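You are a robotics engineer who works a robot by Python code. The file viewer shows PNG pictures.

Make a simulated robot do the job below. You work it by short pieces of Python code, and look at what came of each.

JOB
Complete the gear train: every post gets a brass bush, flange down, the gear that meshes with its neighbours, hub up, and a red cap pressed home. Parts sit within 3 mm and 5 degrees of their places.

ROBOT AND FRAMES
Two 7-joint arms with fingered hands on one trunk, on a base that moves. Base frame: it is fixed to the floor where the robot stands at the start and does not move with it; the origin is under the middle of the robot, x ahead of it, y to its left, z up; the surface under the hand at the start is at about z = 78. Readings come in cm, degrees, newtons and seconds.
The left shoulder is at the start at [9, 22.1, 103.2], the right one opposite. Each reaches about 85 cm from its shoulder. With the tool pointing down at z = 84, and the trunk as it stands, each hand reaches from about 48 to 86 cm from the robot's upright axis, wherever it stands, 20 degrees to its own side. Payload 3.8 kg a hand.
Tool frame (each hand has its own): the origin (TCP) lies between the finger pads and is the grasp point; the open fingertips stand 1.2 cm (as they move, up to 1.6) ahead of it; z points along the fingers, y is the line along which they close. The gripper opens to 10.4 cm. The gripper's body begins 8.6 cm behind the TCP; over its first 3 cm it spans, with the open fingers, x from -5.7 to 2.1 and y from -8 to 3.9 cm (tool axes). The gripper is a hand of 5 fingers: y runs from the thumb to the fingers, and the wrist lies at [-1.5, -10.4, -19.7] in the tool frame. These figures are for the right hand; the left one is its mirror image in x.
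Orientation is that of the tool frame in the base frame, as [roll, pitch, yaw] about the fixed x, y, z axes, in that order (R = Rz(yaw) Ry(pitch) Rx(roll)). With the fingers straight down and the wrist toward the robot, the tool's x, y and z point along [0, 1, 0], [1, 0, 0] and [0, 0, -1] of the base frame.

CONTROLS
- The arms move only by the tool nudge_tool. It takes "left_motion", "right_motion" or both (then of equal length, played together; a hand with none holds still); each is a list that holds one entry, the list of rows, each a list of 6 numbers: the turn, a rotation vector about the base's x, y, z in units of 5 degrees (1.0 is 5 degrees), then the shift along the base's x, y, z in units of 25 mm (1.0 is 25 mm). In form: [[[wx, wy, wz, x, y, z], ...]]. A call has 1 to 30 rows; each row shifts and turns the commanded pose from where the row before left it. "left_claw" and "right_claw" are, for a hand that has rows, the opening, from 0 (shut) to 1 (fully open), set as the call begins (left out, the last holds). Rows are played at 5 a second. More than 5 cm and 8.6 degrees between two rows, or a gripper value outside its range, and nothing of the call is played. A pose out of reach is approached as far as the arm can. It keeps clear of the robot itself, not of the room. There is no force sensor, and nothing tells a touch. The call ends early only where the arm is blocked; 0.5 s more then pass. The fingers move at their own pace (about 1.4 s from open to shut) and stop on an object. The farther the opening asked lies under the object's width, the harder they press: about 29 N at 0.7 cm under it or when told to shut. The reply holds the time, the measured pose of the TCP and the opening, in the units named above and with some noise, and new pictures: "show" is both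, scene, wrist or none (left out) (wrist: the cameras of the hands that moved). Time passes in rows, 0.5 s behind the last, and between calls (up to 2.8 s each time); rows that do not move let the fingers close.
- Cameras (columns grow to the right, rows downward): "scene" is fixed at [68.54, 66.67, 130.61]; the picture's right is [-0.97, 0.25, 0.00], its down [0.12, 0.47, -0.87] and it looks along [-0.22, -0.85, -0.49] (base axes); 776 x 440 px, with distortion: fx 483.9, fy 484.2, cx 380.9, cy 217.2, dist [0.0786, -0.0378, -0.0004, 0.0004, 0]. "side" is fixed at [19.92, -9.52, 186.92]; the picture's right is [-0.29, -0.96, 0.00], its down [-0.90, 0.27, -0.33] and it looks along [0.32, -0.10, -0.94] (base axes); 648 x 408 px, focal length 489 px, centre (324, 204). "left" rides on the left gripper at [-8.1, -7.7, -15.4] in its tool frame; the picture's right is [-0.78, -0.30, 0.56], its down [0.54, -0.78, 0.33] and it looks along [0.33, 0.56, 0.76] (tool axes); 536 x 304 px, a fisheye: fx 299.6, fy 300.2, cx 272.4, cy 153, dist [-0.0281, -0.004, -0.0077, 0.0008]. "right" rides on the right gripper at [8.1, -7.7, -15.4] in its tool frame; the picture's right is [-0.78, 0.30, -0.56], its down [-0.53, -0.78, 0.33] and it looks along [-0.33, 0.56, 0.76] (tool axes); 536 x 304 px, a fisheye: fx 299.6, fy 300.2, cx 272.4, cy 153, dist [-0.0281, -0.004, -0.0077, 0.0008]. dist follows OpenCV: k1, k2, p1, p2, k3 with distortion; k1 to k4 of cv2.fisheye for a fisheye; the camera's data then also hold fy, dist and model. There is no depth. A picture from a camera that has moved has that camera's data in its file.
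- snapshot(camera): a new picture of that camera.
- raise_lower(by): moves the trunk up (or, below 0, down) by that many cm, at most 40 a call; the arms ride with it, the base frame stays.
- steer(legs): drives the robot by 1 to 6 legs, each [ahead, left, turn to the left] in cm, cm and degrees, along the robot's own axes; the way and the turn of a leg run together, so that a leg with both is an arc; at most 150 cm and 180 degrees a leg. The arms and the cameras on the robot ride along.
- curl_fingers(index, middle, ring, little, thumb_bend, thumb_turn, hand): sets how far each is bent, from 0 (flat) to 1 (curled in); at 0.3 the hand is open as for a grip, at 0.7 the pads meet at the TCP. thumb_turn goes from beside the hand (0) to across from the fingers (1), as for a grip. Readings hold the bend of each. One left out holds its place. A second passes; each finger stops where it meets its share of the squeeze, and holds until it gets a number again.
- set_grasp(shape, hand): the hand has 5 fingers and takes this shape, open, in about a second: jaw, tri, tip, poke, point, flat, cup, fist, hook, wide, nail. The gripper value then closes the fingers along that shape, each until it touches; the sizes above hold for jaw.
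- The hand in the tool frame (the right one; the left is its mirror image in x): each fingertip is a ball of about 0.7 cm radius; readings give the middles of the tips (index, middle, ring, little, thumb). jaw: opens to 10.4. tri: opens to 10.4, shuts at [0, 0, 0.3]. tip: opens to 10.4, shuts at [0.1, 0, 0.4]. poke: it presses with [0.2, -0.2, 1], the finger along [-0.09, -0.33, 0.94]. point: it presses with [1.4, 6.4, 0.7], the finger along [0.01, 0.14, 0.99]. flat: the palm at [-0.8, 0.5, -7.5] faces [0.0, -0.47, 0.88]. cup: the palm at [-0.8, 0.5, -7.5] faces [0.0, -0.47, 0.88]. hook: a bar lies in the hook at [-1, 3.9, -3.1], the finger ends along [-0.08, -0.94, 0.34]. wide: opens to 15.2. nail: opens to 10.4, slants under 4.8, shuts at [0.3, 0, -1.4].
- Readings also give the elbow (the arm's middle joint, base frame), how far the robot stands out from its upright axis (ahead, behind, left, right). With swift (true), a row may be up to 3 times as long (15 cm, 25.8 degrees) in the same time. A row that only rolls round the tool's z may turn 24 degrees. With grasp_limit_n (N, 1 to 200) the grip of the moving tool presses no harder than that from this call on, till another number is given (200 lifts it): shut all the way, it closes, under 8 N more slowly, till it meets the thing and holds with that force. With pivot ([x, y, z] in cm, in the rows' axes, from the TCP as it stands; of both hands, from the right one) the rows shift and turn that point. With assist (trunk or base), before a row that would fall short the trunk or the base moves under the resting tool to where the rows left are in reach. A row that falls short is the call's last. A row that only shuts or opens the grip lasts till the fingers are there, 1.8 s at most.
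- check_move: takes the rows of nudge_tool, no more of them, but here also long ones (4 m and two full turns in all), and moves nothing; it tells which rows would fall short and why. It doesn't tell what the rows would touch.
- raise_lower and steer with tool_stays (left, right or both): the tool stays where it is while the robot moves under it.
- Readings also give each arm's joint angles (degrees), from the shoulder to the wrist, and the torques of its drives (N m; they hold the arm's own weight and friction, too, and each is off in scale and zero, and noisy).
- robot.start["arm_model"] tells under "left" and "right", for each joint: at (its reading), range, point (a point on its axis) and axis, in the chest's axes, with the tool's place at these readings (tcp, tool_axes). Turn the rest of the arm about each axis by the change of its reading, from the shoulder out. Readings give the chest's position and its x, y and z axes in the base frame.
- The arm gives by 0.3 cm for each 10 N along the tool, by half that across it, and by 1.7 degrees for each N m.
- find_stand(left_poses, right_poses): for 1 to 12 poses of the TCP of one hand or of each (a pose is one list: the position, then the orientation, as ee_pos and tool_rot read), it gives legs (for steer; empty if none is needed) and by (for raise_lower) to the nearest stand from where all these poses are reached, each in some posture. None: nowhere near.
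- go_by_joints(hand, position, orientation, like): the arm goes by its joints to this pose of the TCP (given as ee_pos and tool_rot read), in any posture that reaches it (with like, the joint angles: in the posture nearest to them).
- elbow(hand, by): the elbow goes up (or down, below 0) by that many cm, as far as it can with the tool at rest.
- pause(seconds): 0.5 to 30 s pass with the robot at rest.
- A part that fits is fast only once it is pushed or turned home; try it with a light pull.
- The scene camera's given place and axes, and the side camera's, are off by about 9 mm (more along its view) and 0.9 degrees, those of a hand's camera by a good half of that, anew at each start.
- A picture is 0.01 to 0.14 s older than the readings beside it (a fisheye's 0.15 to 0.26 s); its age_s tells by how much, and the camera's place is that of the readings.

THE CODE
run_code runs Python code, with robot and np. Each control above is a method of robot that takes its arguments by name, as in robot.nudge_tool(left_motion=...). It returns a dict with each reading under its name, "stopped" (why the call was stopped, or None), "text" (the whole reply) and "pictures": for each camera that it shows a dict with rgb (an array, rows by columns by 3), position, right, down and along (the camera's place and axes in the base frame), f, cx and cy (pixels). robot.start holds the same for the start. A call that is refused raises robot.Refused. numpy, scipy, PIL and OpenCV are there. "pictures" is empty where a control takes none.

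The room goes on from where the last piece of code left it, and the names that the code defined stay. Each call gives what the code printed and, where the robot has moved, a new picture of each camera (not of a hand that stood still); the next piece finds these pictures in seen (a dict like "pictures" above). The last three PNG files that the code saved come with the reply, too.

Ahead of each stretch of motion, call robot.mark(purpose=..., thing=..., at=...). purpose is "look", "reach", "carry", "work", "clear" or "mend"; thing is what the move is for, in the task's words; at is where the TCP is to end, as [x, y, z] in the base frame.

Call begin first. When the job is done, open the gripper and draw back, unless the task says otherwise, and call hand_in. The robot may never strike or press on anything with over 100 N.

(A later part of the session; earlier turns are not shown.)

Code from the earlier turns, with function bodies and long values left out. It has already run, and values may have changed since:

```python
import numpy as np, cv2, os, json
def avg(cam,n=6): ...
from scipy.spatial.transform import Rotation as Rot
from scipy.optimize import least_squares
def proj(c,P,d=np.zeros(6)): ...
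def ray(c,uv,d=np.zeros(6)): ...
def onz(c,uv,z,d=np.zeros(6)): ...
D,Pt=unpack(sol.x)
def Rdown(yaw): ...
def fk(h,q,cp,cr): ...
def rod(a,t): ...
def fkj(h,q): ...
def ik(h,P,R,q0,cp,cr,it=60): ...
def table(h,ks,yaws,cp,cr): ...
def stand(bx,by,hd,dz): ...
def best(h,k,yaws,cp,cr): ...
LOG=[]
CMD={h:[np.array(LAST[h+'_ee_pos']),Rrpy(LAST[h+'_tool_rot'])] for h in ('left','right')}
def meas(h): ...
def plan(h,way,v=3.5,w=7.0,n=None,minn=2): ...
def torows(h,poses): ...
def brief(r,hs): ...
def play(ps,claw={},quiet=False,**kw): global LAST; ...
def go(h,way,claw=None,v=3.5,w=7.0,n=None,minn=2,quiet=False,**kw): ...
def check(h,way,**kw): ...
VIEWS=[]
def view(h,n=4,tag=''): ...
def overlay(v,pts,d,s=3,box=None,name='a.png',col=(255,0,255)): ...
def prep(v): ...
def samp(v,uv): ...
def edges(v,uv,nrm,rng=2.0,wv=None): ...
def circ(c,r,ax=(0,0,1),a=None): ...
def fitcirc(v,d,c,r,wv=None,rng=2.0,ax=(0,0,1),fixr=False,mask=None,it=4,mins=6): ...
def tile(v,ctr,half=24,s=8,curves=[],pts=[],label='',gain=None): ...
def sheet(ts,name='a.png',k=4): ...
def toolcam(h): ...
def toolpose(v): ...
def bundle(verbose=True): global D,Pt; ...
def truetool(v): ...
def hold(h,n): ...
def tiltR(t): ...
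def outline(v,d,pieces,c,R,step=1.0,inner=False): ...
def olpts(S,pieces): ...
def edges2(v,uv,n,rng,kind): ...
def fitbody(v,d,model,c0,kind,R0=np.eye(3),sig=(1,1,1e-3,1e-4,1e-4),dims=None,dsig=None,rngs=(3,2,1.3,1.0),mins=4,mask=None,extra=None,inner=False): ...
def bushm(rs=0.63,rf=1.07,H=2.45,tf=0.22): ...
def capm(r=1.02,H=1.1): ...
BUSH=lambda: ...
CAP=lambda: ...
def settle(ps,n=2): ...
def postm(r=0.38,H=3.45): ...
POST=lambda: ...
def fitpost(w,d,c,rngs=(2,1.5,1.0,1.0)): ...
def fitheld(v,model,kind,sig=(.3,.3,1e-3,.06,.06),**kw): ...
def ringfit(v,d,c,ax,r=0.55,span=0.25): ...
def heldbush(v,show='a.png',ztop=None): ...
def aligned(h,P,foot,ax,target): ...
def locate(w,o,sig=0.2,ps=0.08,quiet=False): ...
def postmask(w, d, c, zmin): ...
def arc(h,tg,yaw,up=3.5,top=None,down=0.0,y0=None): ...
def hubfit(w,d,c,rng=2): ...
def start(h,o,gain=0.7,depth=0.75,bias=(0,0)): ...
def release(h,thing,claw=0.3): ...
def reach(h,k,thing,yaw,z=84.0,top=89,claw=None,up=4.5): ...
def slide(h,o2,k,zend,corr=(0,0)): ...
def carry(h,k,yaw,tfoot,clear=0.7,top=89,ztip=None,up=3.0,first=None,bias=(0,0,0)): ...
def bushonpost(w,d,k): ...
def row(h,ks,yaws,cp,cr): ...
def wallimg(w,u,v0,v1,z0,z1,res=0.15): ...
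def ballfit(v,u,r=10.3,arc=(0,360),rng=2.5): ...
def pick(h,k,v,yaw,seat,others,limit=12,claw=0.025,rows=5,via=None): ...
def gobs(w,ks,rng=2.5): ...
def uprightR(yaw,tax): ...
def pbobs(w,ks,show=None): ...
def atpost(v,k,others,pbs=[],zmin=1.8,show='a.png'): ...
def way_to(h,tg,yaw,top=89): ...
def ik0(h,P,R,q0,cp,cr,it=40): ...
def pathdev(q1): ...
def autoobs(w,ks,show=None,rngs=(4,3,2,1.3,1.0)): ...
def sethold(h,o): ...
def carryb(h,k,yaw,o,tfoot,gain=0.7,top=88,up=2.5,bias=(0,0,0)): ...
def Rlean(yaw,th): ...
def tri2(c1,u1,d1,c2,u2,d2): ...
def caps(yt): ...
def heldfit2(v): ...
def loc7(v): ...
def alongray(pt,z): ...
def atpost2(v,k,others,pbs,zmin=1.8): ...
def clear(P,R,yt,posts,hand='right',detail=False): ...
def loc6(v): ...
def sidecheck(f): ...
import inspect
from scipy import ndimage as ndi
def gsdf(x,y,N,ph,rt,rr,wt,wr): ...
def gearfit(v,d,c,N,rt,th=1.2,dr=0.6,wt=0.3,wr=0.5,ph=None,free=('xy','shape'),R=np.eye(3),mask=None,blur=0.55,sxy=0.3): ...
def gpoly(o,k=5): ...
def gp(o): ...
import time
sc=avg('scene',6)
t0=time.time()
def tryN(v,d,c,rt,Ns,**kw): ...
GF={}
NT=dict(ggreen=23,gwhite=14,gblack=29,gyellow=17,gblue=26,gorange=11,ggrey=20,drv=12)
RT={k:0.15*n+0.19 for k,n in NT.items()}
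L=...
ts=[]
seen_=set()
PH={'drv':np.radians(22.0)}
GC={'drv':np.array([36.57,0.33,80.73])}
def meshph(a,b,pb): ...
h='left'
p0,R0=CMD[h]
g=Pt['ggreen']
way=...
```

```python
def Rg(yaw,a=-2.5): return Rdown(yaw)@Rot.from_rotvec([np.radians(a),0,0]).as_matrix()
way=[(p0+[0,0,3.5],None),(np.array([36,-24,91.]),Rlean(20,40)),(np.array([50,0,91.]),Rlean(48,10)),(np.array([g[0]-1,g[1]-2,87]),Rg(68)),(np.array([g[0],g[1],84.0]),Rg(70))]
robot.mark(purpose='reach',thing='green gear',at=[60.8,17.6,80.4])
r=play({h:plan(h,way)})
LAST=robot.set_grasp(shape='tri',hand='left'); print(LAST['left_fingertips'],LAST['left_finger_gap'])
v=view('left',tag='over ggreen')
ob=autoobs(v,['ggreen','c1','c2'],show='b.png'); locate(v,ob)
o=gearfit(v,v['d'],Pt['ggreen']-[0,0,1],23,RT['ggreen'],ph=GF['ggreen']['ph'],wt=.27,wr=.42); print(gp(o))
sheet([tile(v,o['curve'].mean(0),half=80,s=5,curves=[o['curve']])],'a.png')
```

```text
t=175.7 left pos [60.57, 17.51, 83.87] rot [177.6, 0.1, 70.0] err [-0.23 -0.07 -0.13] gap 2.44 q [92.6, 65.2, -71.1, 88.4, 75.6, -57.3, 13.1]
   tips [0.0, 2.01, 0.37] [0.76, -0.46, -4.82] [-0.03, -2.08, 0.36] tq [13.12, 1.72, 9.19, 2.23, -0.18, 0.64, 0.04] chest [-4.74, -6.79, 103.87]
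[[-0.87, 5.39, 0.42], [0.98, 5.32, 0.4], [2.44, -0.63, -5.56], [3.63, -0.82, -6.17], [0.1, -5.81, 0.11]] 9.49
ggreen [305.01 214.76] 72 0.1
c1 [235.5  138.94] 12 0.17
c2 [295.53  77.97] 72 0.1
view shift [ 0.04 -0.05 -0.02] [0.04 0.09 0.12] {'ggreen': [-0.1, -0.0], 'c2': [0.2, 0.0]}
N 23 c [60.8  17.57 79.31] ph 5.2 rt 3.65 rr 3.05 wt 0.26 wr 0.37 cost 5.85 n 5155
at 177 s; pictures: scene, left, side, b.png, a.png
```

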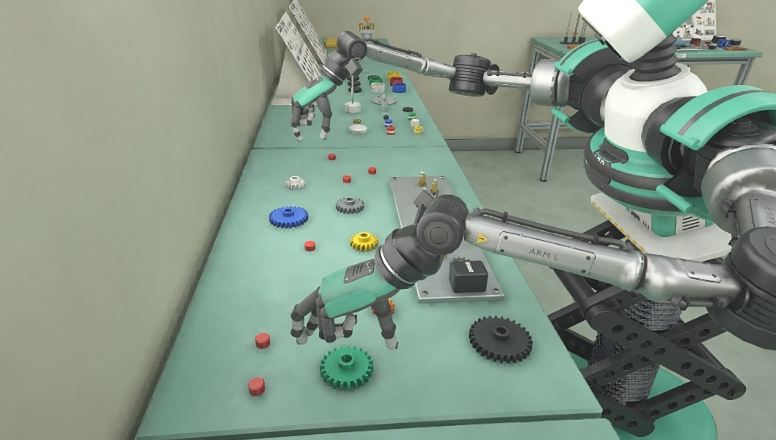

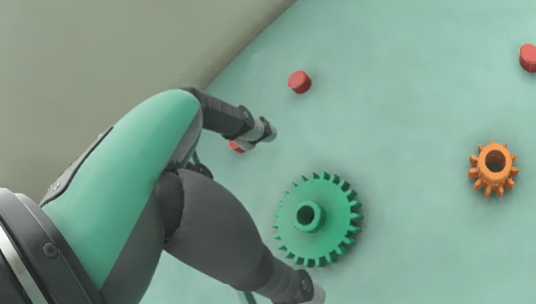

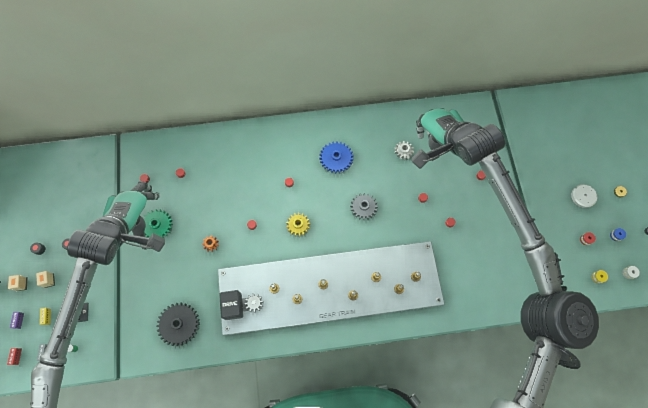

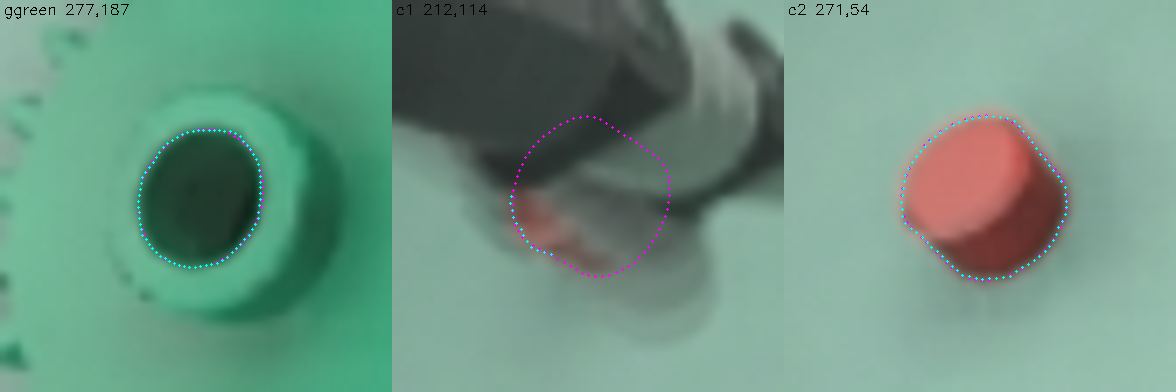

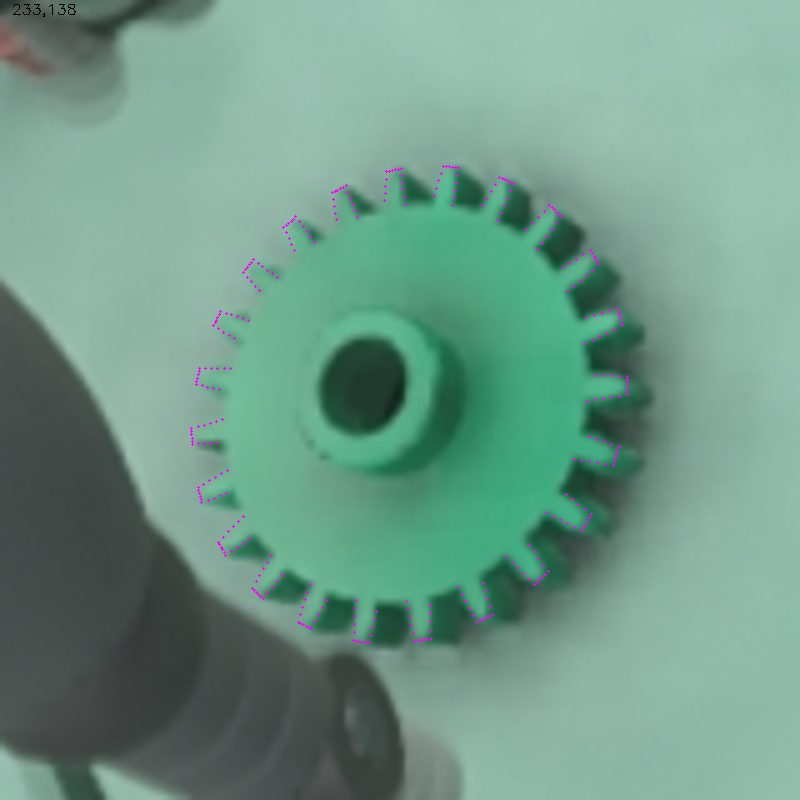

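```python
SEATG=np.array([0,-0.1,0.08])
def down_to(h,k,v,Rt,seat,others,claw=0.36,dz=0.0,show='a.png',n=None):
    P,R=truetool(v); c=onz(v,v['obs'][k],Pt[k][2],v['d'])
    Rtt=Rt@CMD[h][1].T@R   # true attitude once there
    p=CMD[h][0]+(c-Rtt@seat-P)+[0,0,dz]
    r=play({h:settle(plan(h,[(p,Rt)],v=1.5,n=n),2)},{h:claw})
    w=view(h,tag='at '+k); ob=autoobs(w,[k]+others,show=show); locate(w,ob)
    P,R=truetool(w); c=onz(w,ob[k],Pt[k][2],w['d']); e=R.T@(c-P)-seat; w['e']=R@e
    print('seat error',e,'true rot',Rot.from_matrix(R).as_euler('xyz',degrees=True),'tip z',(P+w['tips']@R.T)[[0,1,4],2])
    return w
ob=autoobs(v,['ggreen','c2','gorange']); locate(v,ob)
w=down_to('left','ggreen',v,Rg(70),SEATG,['c2','gorange'],dz=0.05)
```

```text
view shift [ 0.03 -0.07  0.03] [-0.01  0.11  0.1 ] {'ggreen': [-0.2, -0.1], 'c2': [0.1, 0.1], 'gorange': [0.1, -0.0]}
t=180.8 left pos [60.98, 17.6, 80.46] rot [177.6, 0.1, 70.0] err [-0.08 -0.01  0.12] gap 3.46 q [90.4, 64.5, -73.9, 86.8, 74.8, -52.4, 13.1]
   tips [-0.87, 2.37, 0.38] [0.83, 2.38, 0.4] [-0.09, -2.21, 0.23] tq [11.63, 1.28, 7.66, 1.45, -0.09, 0.15, -0.11] chest [-4.76, -6.78, 104.05]
ggreen [281.63 204.53] 33 0.29
c2 [277.74  56.95] 78 0.1
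gorange [505.59 138.85] 72 0.1
view shift [-0.08  0.14 -0.05] [-0.12  0.07  0.01] {'ggreen': [-0.1, 0.4], 'c2': [0.4, -0.1], 'gorange': [-0.1, -0.1]}
seat error [-0.09  0.02  0.22] true rot [177.61   0.1   70.02] tip z [80.33 80.31 80.29]
at 181 s; pictures: scene, left, side, a.png
```

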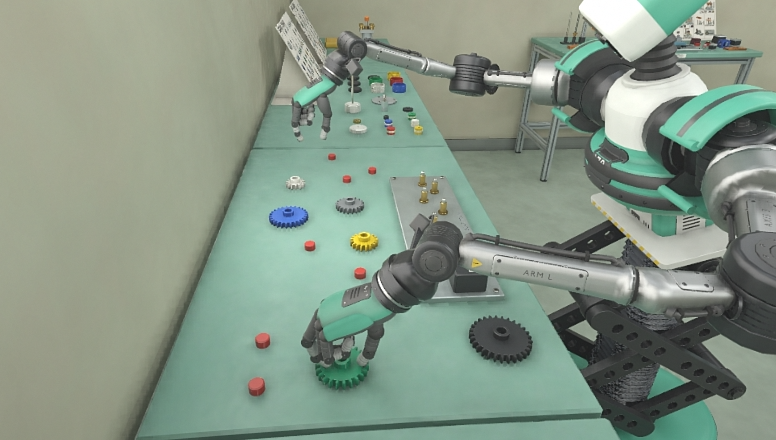

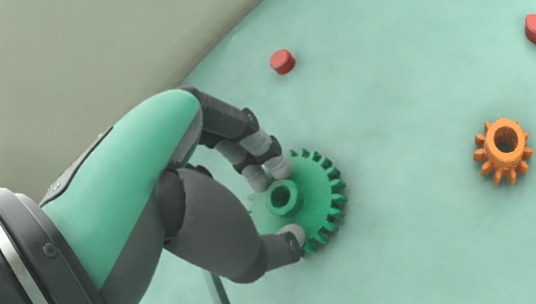

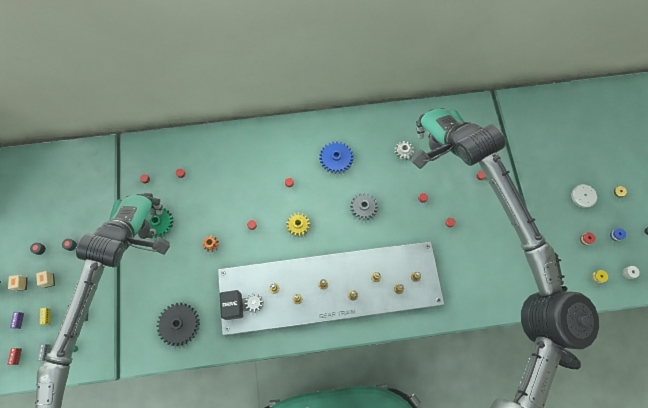

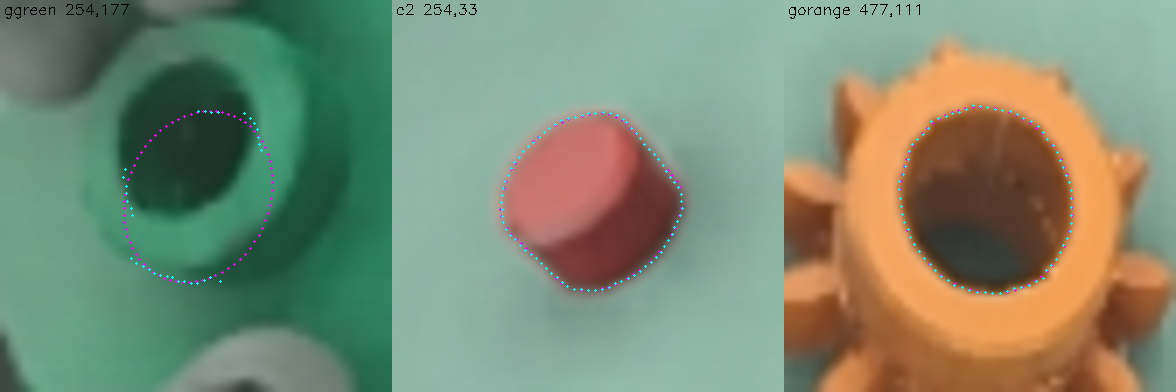

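```python
locate(w,autoobs(w,['c2','gorange']))
c0=onz(w,np.array([280.,196.5]),80.31,w['d'])
fb=fitcirc(w,w['d'],c0,0.73,wv=(.5,.6,.5),rng=2.5); print(fb['c'],fb['r'],fb['n'],fb['rms'])
def handmask(v):
    """pixels hidden by the thumb or the fingers (grey, dark) are left out by colour in the fits; this is a rough geometric mask"""
    P,R=truetool(v); T=P+v['tips']@R.T; uv=proj(v,T,v['d']); return uv
o=gearfit(w,w['d'],fb['c']-[0,0,1],23,RT['ggreen'],wt=.27,wr=.42,free=('xy',),mask=lambda U,X:(U[:,0]>292)&(U[:,1]<228)); print(gp(o))
P,R=truetool(w); print('seat now',R.T@(fb['c']-P),P)
sheet([tile(w,fb['uv'],half=75,s=6,curves=[o['curve'],fb['curve']],pts=proj(w,(P+w['tips']@R.T)[[0,1,4]],w['d']))],'a.png')
print(LAST['text'][:1500])
```

```text
view shift [-0.08  0.11 -0.11] [-0.08  0.03  0.02] {'c2': [0.0, 0.0], 'gorange': [-0.0, 0.0]}
[61.33 17.26 80.31] 0.7267305519251346 72 0.1946111315242444
N 23 c [61.36 17.24 79.31] ph 5.1 rt 3.64 rr 3.04 wt 0.27 wr 0.42 cost 6.00 n 2705
seat now [-0.17  0.48  0.28] [60.93 17.6  80.57]
time: 180.8
left_ee_pos: [60.98, 17.6, 80.46]
left_tool_rot: [177.6, 0.1, 70.0]
left_finger_gap: 3.46
left_shape: tri
left_bend: [0.56, 0.57, 0.96, 0.97, 0.57, 1.0]
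left_fingertips: [[-0.87, 2.37, 0.38], [0.83, 2.38, 0.4], [2.51, -0.7, -5.7], [3.55, -0.84, -6.33], [-0.09, -2.21, 0.23]]
left_joint angles: [90.4, 64.5, -73.9, 86.8, 74.8, -52.4, 13.1]
left_joint torques: [11.63, 1.28, 7.66, 1.45, -0.09, 0.15, -0.11]
left_elbow: [21.22, 36.73, 99.71]
right_ee_pos: [57.06, -45.07, 89.95]
right_tool_rot: [179.9, -0.1, 92.4]
right_finger_gap: 3.51
right_shape: tip
right_bend: [0.54, 0.93, 0.95, 0.96, 0.56, 1.0]
right_fingertips: [[0.01, 2.59, 0.37], [-0.98, -0.43, -4.73], [-2.49, -0.66, -5.49], [-3.65, -0.82, -6.15], [0.02, -2.7, 0.32]]
right_joint angles: [98.3, 44.2, -63.6, 69.3, 70.0, -70.3, 10.6]
right_joint torques: [19.78, 1.27, 9.08, 0.49, -0.09, 0.77, -0.02]
right_elbow: [15.2, -50.99, 100.86]
left joints allow a turn about the tool's z of: [80.0, -140.0]
trunk travel left (down, up): [-12.2, 33.4]
robot x, y, heading: [-10.13, -6.25, -9.2]
stands out: [77.1, 38.1, 53.9, 47.8]
chest position: [-4.76, -6.78, 104.05]
chest axes: [[0.9462, -0.1512, -0.286], [0.1579, 0.9875, 0.0001], [0.2824, -0.0453, 0.9582]]
at 181 s; pictures: a.png
```

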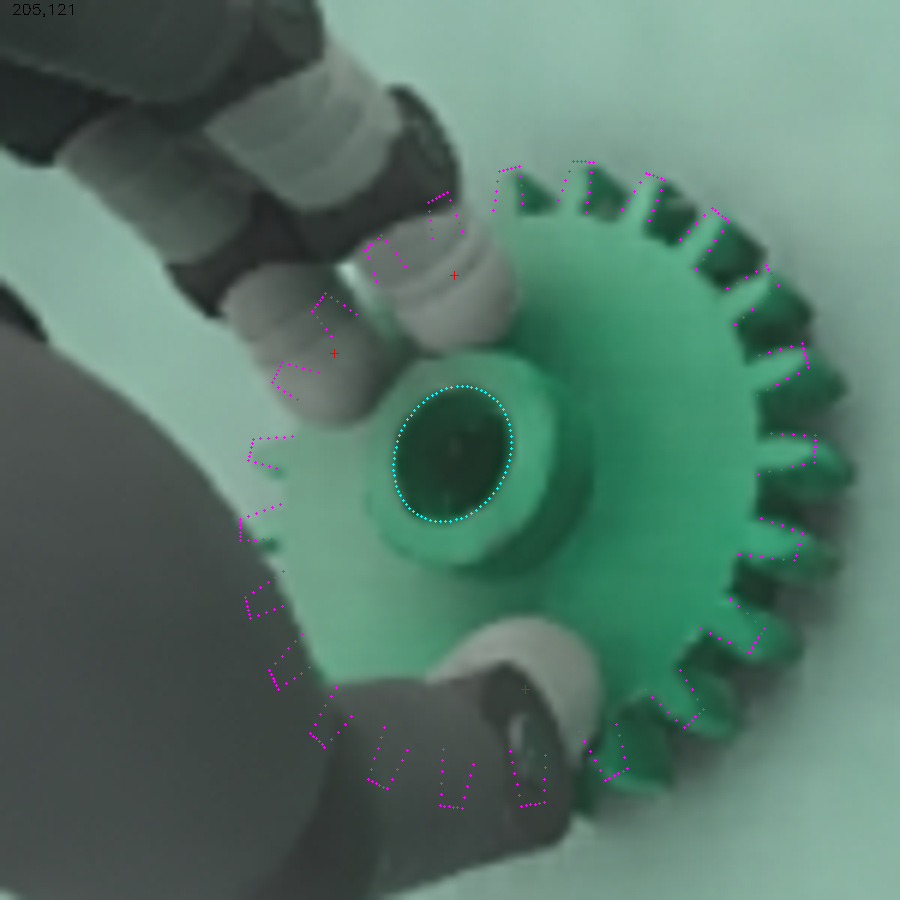

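```python
Pt['ggreen']=fb['c'].copy()
e=R@(R.T@(fb['c']-P)-SEATG); print(e)
p=CMD[h][0]+e
r=play({h:[(CMD[h][0]+e*0.6,CMD[h][1]),(p,CMD[h][1])]},quiet=True)
r=play({h:hold(h,4)},{h:0.11},grasp_limit_n=12)
u=view(h,tag='ggreen held'); locate(u,autoobs(u,['c2','gorange']))
P,R=truetool(u)
fb=fitcirc(u,u['d'],Pt['ggreen'],0.73,wv=(.5,.6,.5),rng=3); print(fb['c'],fb['r'],fb['n'],fb['rms'],'tool',R.T@(fb['c']-P),'tip z',(P+u['tips']@R.T)[[0,1,4],2])
o=gearfit(u,u['d'],fb['c']-[0,0,1],23,RT['ggreen'],wt=.27,wr=.42,free=('xy',),mask=lambda U,X:(U[:,0]>292)&(U[:,1]<232)); print(gp(o))
sheet([tile(u,fb['uv'],half=75,s=6,curves=[o['curve'],fb['curve']],pts=proj(u,(P+u['tips']@R.T)[[0,1,4]],u['d']))],'a.png')
```

```text
[ 0.49 -0.37 -0.17]
t=183.5 left pos [61.51, 17.3, 80.3] rot [177.4, 0.0, 70.1] err [-0.04  0.06  0.14] gap 1.73 q [90.5, 63.1, -73.8, 85.3, 74.5, -52.4, 13.0]
   tips [-0.94, 1.43, 0.36] [0.91, 1.43, 0.35] [0.02, -1.7, 0.2] tq [10.5, 1.93, 6.66, 2.18, 0.08, -0.13, -0.1] chest [-4.6, -6.86, 104.1]
view shift [ 0.11 -0.03 -0.09] [0.03 0.02 0.01] {'c2': [0.0, -0.0], 'gorange': [-0.0, -0.0]}
[61.56 17.14 80.31] 0.7332028638840377 72 0.11202896994217015 tool [-0.04 -0.    0.29] tip z [80.3  80.31 80.32]
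N 23 c [61.56 17.11 79.31] ph 5.1 rt 3.64 rr 3.04 wt 0.27 wr 0.42 cost 6.04 n 2635
at 184 s; pictures: scene, left, side, a.png
```

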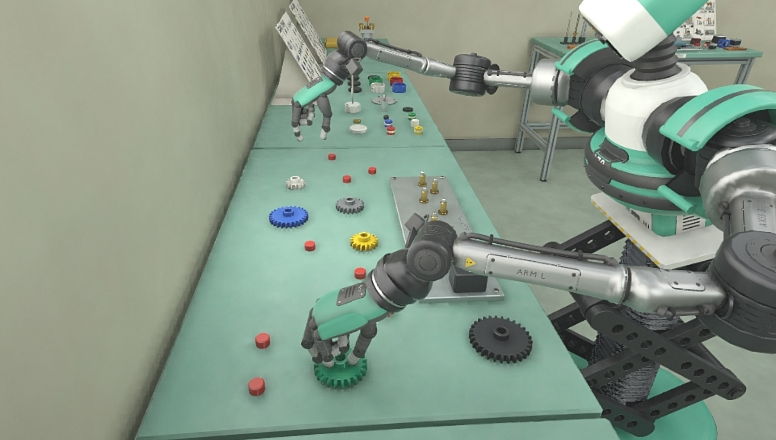

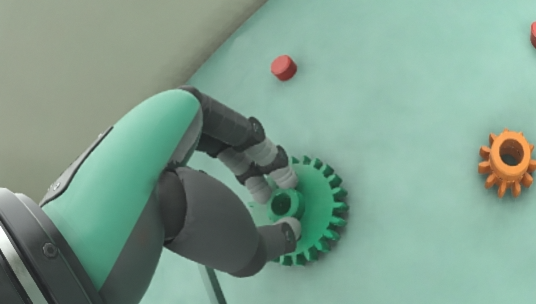

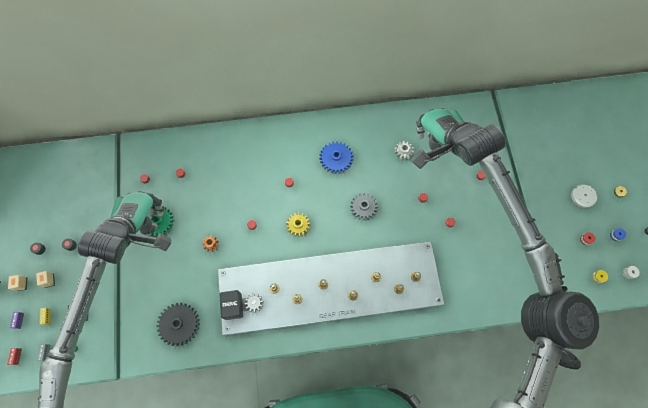

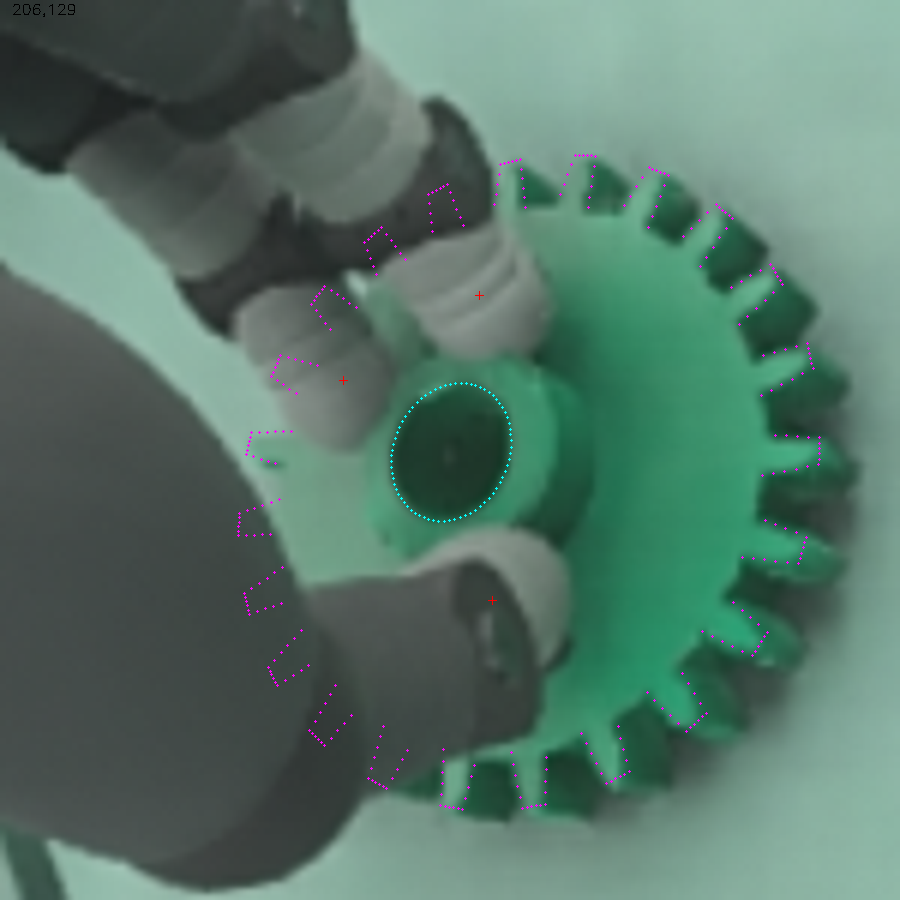

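```python
def occl(v,grow=2):
    """True where the hand may hide things: cones round the thumb and the two fingers, from the tool frame"""
    h=v['hand']; tc=toolcam(h); m=np.zeros(v['rgb'].shape[:2],np.uint8); T=v['tips']; sx=-1 if h=='left' else 1
    uv=proj(tc,T[[0,1,4]],D[h]); 
    if h=='right': uv=np.c_[2*tc['cx']-uv[:,0],uv[:,1]]
    i,mi,t=uv
    polys=[[t+[14,-12],t+[15,22],t+[-22,37],t+[-60,50],[0,304],[0,100],[200,165],t+[-33,-8],t+[-10,-14]],
           [i+[14,10],i+[11,-14],i+[2,-38],i+[-40,-80],[150,60],[150,160],mi+[-22,-4],mi+[-8,14],mi+[10,14],i+[-6,14]]]
    for p in polys:
        p=np.array(p,float)
        if h=='right': p[:,0]=2*tc['cx']-p[:,0]
        cv2.fillPoly(m,[p.round().astype(np.int32)],1)
    return ndi.binary_dilation(m,iterations=grow) if grow else m>0
def gfit6(v,d,k,top,R,ph,sig=(.3,.3,.3,.05,.05),hh=1.0,th=1.2,m=None,wb=25.,blur=0.55,shape=None):
    """top: centre of the hub's top; R: gear axes; returns the fitted pose"""
    N=NT[k]; rt,rr,wt,wr=shape or (0.15*N+0.19,0.15*N-0.40,0.27,0.40); top=np.array(top,float); H,W=v['rgb'].shape[:2]
    c=top-hh*R[:,2]
    b=np.vstack([proj(v,circ(c-z*R[:,2],rt+0.5,R[:,2]),d) for z in (0,th)]); x0,y0=np.maximum(b.min(0).astype(int),0); x1,y1=np.minimum(b.max(0).astype(int)+2,[W,H])
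    U=np.stack(np.meshgrid(np.arange(x0,x1),np.arange(y0,y1)),-1).reshape(-1,2); p0,dv0=ray(v,U,d); zs=np.linspace(0,-th,7)-hh
    def loc(x,dv0):
        Rq=R@tiltR(x[3:5]); t=top+R@x[:3]; p=(p0-t)@Rq; dv=dv0@Rq
        return p+dv[None]*((np.r_[zs,0][:,None]-p[2])/dv[None,:,2])[...,None]
    X=loc(np.zeros(6),dv0); rad=np.hypot(X[...,0],X[...,1])
    ok=(rad[:-1].min(0)<rt+0.35)&(rad[0]>max(rr-0.35,1.3))&(rad[-1]>1.35)
    if m is not None: ok&=~m[U[:,1],U[:,0]]
    U=U[ok]; dv0=dv0[ok]; I=v['rgb'][U[:,1],U[:,0]].astype(float); px=np.linalg.norm(p0-c)/v['f']; e=X[0][ok,:2]/rt
    fb=fitcirc(v,d,top,0.73,wv=(.5,.6,.5),rng=3,ax=R[:,2],mask=None if m is None else (lambda uv,n:~m[uv[:,1].round().astype(int).clip(0,H-1),uv[:,0].round().astype(int).clip(0,W-1)]))
    sg=lambda s:1/(1+np.exp(np.clip(s/(px*blur*0.6),-30,30)))
    def im(x):
        X=loc(x,dv0)[:-1]; s=gsdf(X[...,0],X[...,1],N,ph+x[5],rt,rr,wt,wr); a=sg(s.min(0)); t=sg(s[0])
        B=np.c_[1-a,a-t,t]; B=np.c_[B,B*e[:,:1],B*e[:,1:]]; w=np.ones(len(B))
        for i in range(3):
            C=np.linalg.lstsq(B*w[:,None],I*w[:,None],rcond=None)[0]; r=np.linalg.norm(I-B@C,axis=1); w=1/np.sqrt(1+(r/15)**2)
        return ((I-B@C)*w[:,None]).ravel()
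    sgm=np.r_[sig,9]
    def f(x): return np.r_[im(x)/12,wb*(proj(v,top+R@x[:3],d)-fb['uv'])/3 if fb['n']>25 else [0,0],x/sgm]
    x=np.zeros(6); 
    if fb['n']>25: x[:3]=R.T@(fb['c']-top)
    x[5]=min((np.sum(im(np.r_[x[:5],a])**2),a) for a in np.arange(-4,4)/8*2*np.pi/N)[1]
    s=least_squares(f,x,x_scale=[.05,.05,.05,.01,.01,.01],max_nfev=20); x=s.x
    Rq=R@tiltR(x[3:5]); t=top+R@x[:3]
    o=dict(top=t,c=t-hh*Rq[:,2],foot=t-(hh+th)*Rq[:,2],R=Rq,N=N,ph=ph+x[5],rt=rt,rr=rr,wt=wt,wr=wr,n=len(U),cost=float(np.sqrt(np.mean(im(x)**2))),bore=fb['curve'],nb=fb['n'],rb=fb['r'])
    o['curve']=proj(v,gpoly(o),d); o['sd']=np.sqrt(np.diag(np.linalg.inv(s.jac.T@s.jac)))
    u=Rq@[np.cos(o['ph']),np.sin(o['ph']),0]; o['phw']=np.arctan2(u[1],u[0])%(2*np.pi/N)
    return o
def g6p(o,v):
    P,R=truetool(v); o['tool']=(R.T@(o['top']-P),R.T@o['R'])
    print(f"top {o['top'].round(2)} foot {o['foot'].round(2)} lean {np.degrees(o['R'][:2,2]).round(1)} ph {np.degrees(o['phw']):.1f} tool {o['tool'][0].round(2)} ax {o['tool'][1][:,2].round(3)} cost {o['cost']:.2f} n {o['n']} bore {o['nb']} {o['rb']:.3f}")
ts=[]
for x_,c_ in ((v,np.array([60.8,17.58,80.31])),(w,Pt['ggreen']),(u,fb['c'])):
    m=occl(x_)
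    for sg_ in ((.3,.3,.3,1e-4,1e-4),(.3,.3,.3,.05,.05)):
        o=gfit6(x_,x_['d'],'ggreen',c_,np.eye(3),np.radians(5.1),sig=sg_,m=m); g6p(o,x_)
    print(o['sd'])
    y=dict(x_); y['rgb']=np.where(m[...,None],x_['rgb']//2+[60,0,0],x_['rgb']).astype(np.uint8)
    ts.append(tile(y,o['bore'].mean(0),half=80,s=4,curves=[o['curve'],o['bore']]))
sheet(ts,'a.png')
```

```text
top [60.74 17.55 80.42] foot [60.74 17.55 78.22] lean [ 0. -0.] ph 5.1 tool [ 0.07 -0.06  3.7 ] ax [-0.    0.04 -1.  ] cost 5.25 n 4655 bore 72 0.725
top [60.74 17.55 80.42] foot [60.73 17.55 78.22] lean [ 0.3 -0. ] ph 5.1 tool [ 0.07 -0.06  3.69] ax [ 0.    0.05 -1.  ] cost 5.25 n 4655 bore 72 0.725
[0.   0.   0.01 0.   0.   0.  ]
top [61.33 17.25 80.32] foot [61.33 17.25 78.12] lean [-0.  0.] ph 5.3 tool [-0.19  0.48  0.26] ax [-0.    0.04 -1.  ] cost 5.86 n 3526 bore 65 0.725
top [61.34 17.26 80.3 ] foot [61.34 17.24 78.1 ] lean [0.1 0.5] ph 5.2 tool [-0.17  0.49  0.29] ax [ 0.01  0.04 -1.  ] cost 5.85 n 3526 bore 65 0.725
[0.01 0.   0.01 0.   0.   0.  ]
top [61.47 17.11 80.44] foot [61.47 17.11 78.24] lean [0. 0.] ph 5.4 tool [-0.11 -0.08  0.15] ax [-0.    0.05 -1.  ] cost 5.85 n 3833 bore 31 0.728
top [61.48 17.12 80.42] foot [61.46 17.1  78.23] lean [0.6 0.6] ph 5.2 tool [-0.1  -0.07  0.17] ax [ 0.01  0.05 -1.  ] cost 5.83 n 3833 bore 31 0.728
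[0.   0.   0.01 0.   0.   0.  ]
at 184 s; pictures: a.png
```

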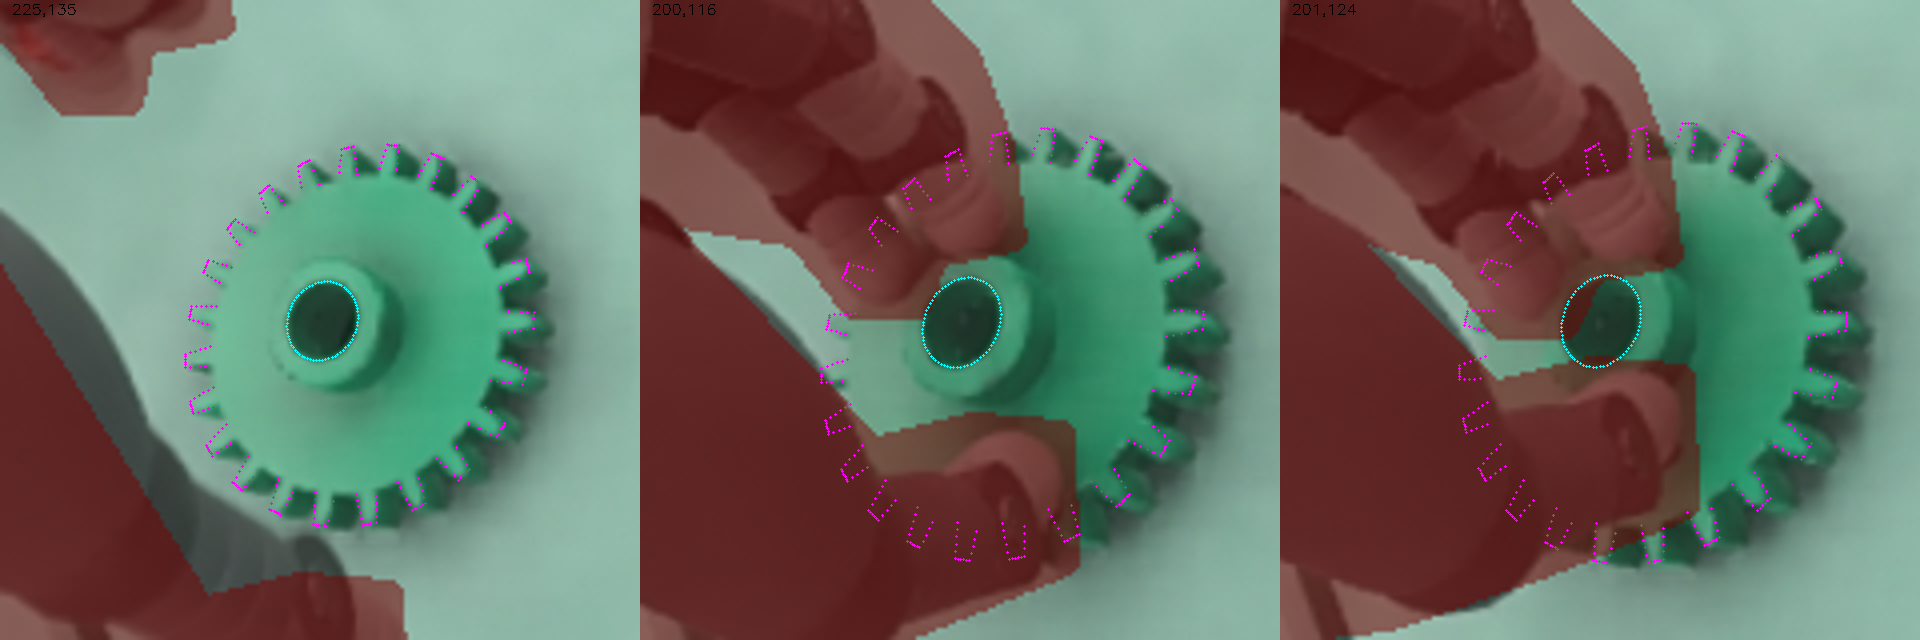

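```python
src=inspect.getsource(gfit6).replace(",mask=None if m is None else (lambda uv,n:~m[uv[:,1].round().astype(int).clip(0,H-1),uv[:,0].round().astype(int).clip(0,W-1)]))",")")
exec(src)
def heldg(v,k,sig=(.3,.3,.3,.05,.05),show=None):
    h=v['hand']; P,R=truetool(v); t,Rb,ph=HG[h]
    o=gfit6(v,v['d'],k,P+R@t,R@Rb,ph,sig=sig,m=occl(v)); g6p(o,v); HG[h]=(*o['tool'],o['ph'])
    if show: sheet([tile(v,o['bore'].mean(0),half=90,s=5,curves=[o['curve'],o['bore']])],show)
    return o
HG={}
o=gfit6(u,u['d'],'ggreen',fb['c'],np.eye(3),np.radians(5.1),sig=(.3,.3,.3,1e-4,1e-4),m=occl(u)); g6p(o,u); HG[h]=(*o['tool'],o['ph'])
robot.mark(purpose='carry',thing='green gear',at=[38.5,-4.6,82.0])
p,R=CMD[h]
r=play({h:settle([(p+[0,0,z],R) for z in (0.3,0.9,1.6,2.0)],2)})
v=view(h,tag='ggreen lifted'); locate(v,autoobs(v,['c2','gorange'])); o=heldg(v,'ggreen',show='a.png')
```

```text
top [61.47 17.12 80.44] foot [61.47 17.12 78.24] lean [0. 0.] ph 5.3 tool [-0.1  -0.07  0.15] ax [-0.    0.05 -1.  ] cost 5.85 n 3833 bore 72 0.733
t=184.8 left pos [61.44, 17.2, 82.13] rot [177.7, 0.0, 70.1] err [-0.11 -0.04 -0.03] gap 1.67 q [91.8, 63.3, -72.7, 85.7, 75.1, -54.8, 12.6]
   tips [-0.94, 1.43, 0.36] [0.87, 1.32, 0.33] [0.02, -1.7, 0.2] tq [13.82, 0.97, 9.52, 1.83, -0.11, 0.71, -0.02] chest [-4.56, -6.84, 104.09]
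view shift [ 0.02  0.06 -0.03] [ 0.   -0.03  0.05] {'c2': [0.0, -0.0], 'gorange': [-0.0, 0.0]}
top [61.46 17.19 81.87] foot [61.44 17.19 79.67] lean [0.3 0.1] ph 3.4 tool [-0.06 -0.06  0.34] ax [ 0.01  0.05 -1.  ] cost 5.65 n 3915 bore 72 0.707
at 185 s; pictures: scene, left, side, a.png
```

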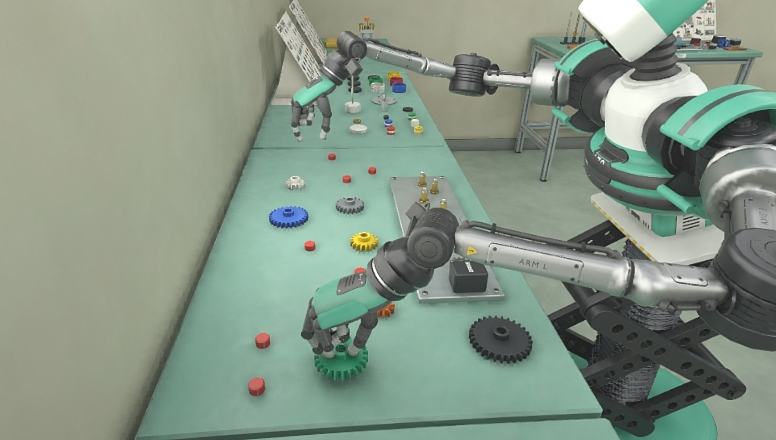

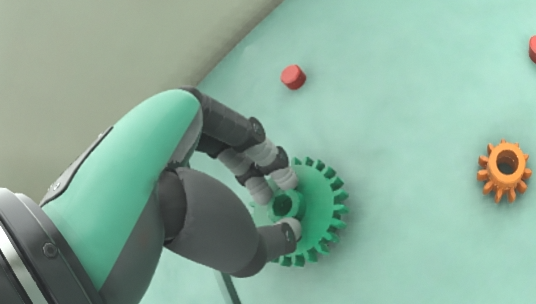

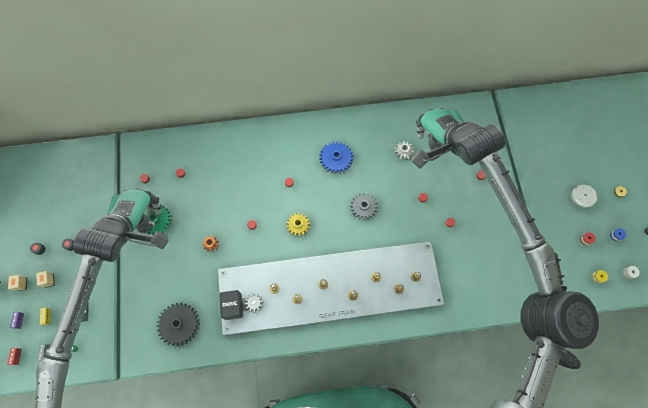

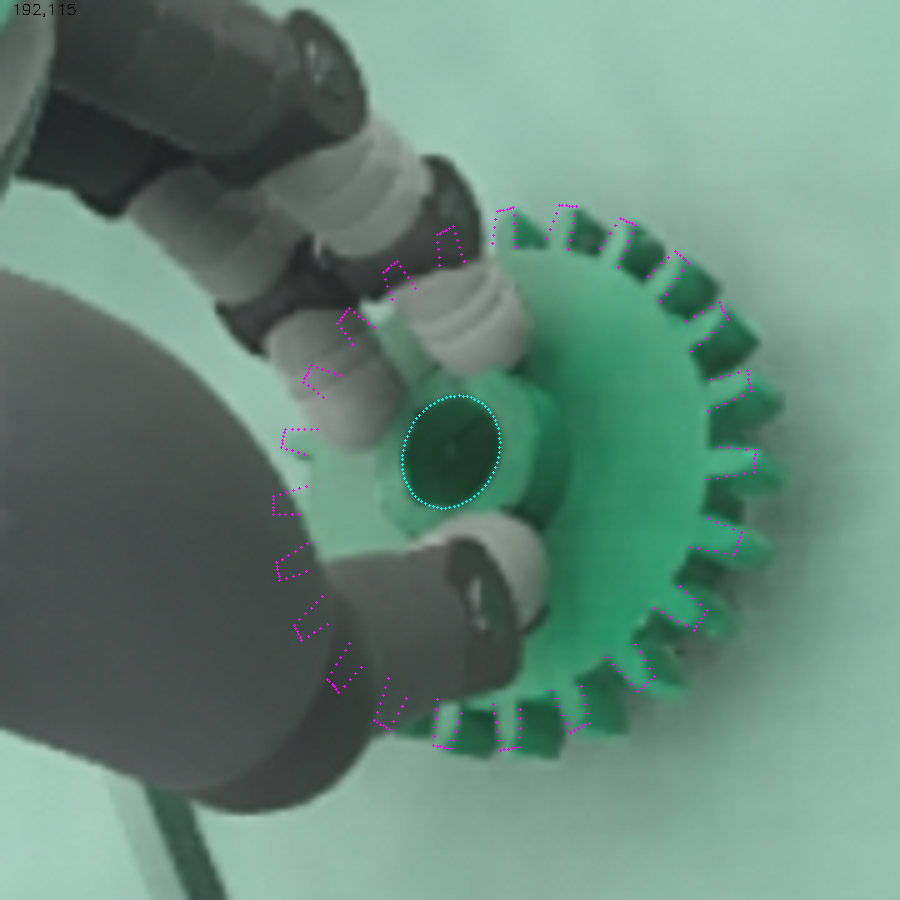

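```python
sheet([tile(x_,[295,207],half=60,s=8) for x_ in (u,v)],'a.png')
def shift(a,b,c,half=8):
    g=lambda x:x['rgb'].astype(np.float32)[...,1]
    A=g(a)[c[1]-half:c[1]+half+1,c[0]-half:c[0]+half+1]
    f=lambda s:(lambda B:((B-B.mean())/B.std()-(A-A.mean())/A.std()).ravel())(ndi.map_coordinates(g(b),np.mgrid[c[1]-half:c[1]+half+1,c[0]-half:c[0]+half+1]+np.array(s)[::-1,None,None],order=3))
    return least_squares(f,[0.01,0.01],diff_step=None).x.round(2)
for c in [(282,205),(340,207),(318,166),(335,182),(330,238),(298,258),(285,180),(258,192),(290,228)]: print(c,shift(u,v,c))
```

```text
(282, 205) [1.18 0.5 ]
(340, 207) [0.01 2.33]
(318, 166) [2.07 1.71]
(335, 182) [1.21 2.38]
(330, 238) [-0.66  2.06]
(298, 258) [-0.82  0.93]
(285, 180) [0.45 0.51]
(258, 192) [-0.    0.95]
(290, 228) [-0.01  0.12]
at 185 s; pictures: a.png
```

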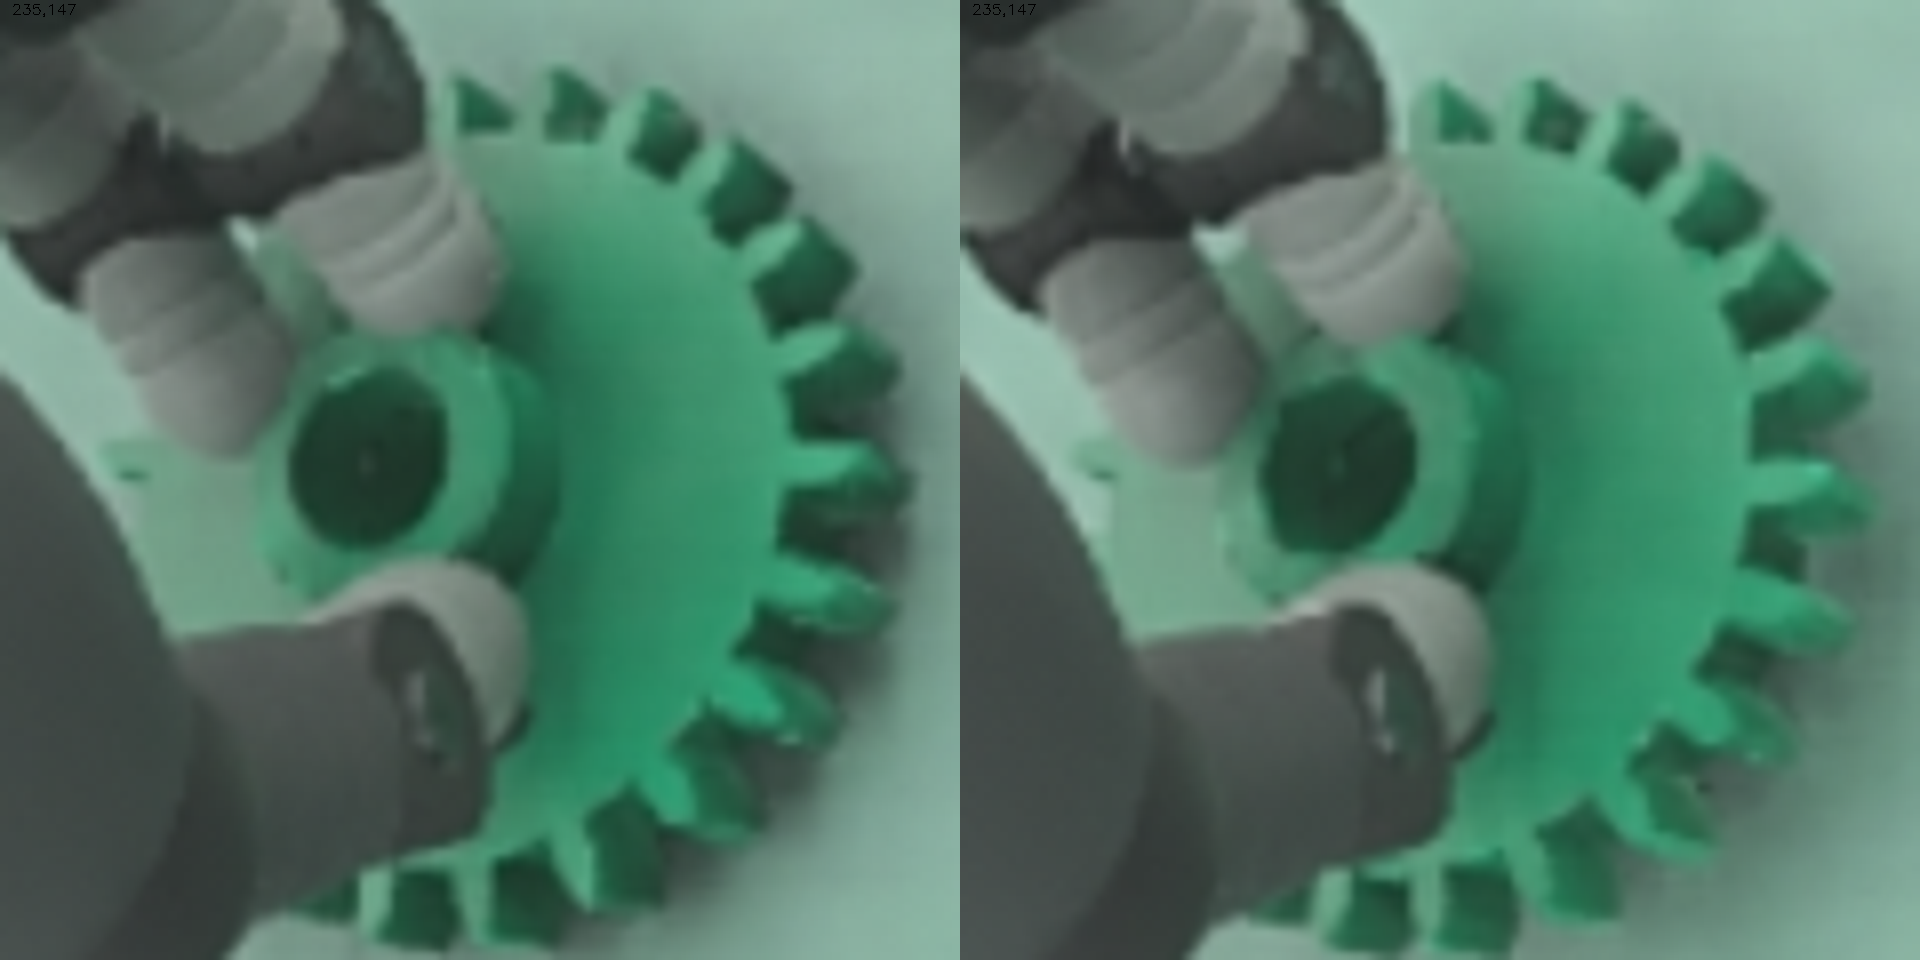

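```python
LAST=robot.pause(seconds=1.0); print(LAST['time'],LAST['left_fingertips'],LAST['left_finger_gap'],LAST['left_ee_pos'])
v2=view(h,tag='ggreen lifted 2'); locate(v2,autoobs(v2,['c2','gorange'])); o=heldg(v2,'ggreen',show='a.png')
for c in [(282,205),(340,207),(318,166),(335,182),(330,238),(298,258),(285,180),(258,192),(290,228)]: print(c,shift(v,v2,c))
```

```text
185.8 [[-0.9, 1.32, 0.38], [0.87, 1.32, 0.33], [2.44, -0.42, -6.66], [3.68, -0.59, -7.14], [0.01, -1.64, 0.32]] 1.67 [61.44, 17.19, 82.1]
view shift [0.01 0.04 0.01] [-0.   -0.04  0.01] {'c2': [-0.0, -0.0], 'gorange': [-0.0, 0.0]}
top [61.44 17.16 81.9 ] foot [61.42 17.17 79.7 ] lean [ 0.4 -0.2] ph 3.6 tool [-0.07 -0.07  0.32] ax [-0.    0.05 -1.  ] cost 5.46 n 3903 bore 72 0.726
(282, 205) [0.03 0.04]
(340, 207) [ 0.07 -0.09]
(318, 166) [-0.01  0.06]
(335, 182) [ 0.08 -0.01]
(330, 238) [ 0.02 -0.05]
(298, 258) [ 0.04 -0.02]
(285, 180) [-0.02  0.03]
(258, 192) [0.   0.06]
(290, 228) [ 0.   -0.01]
at 186 s; pictures: scene, side, a.png
```

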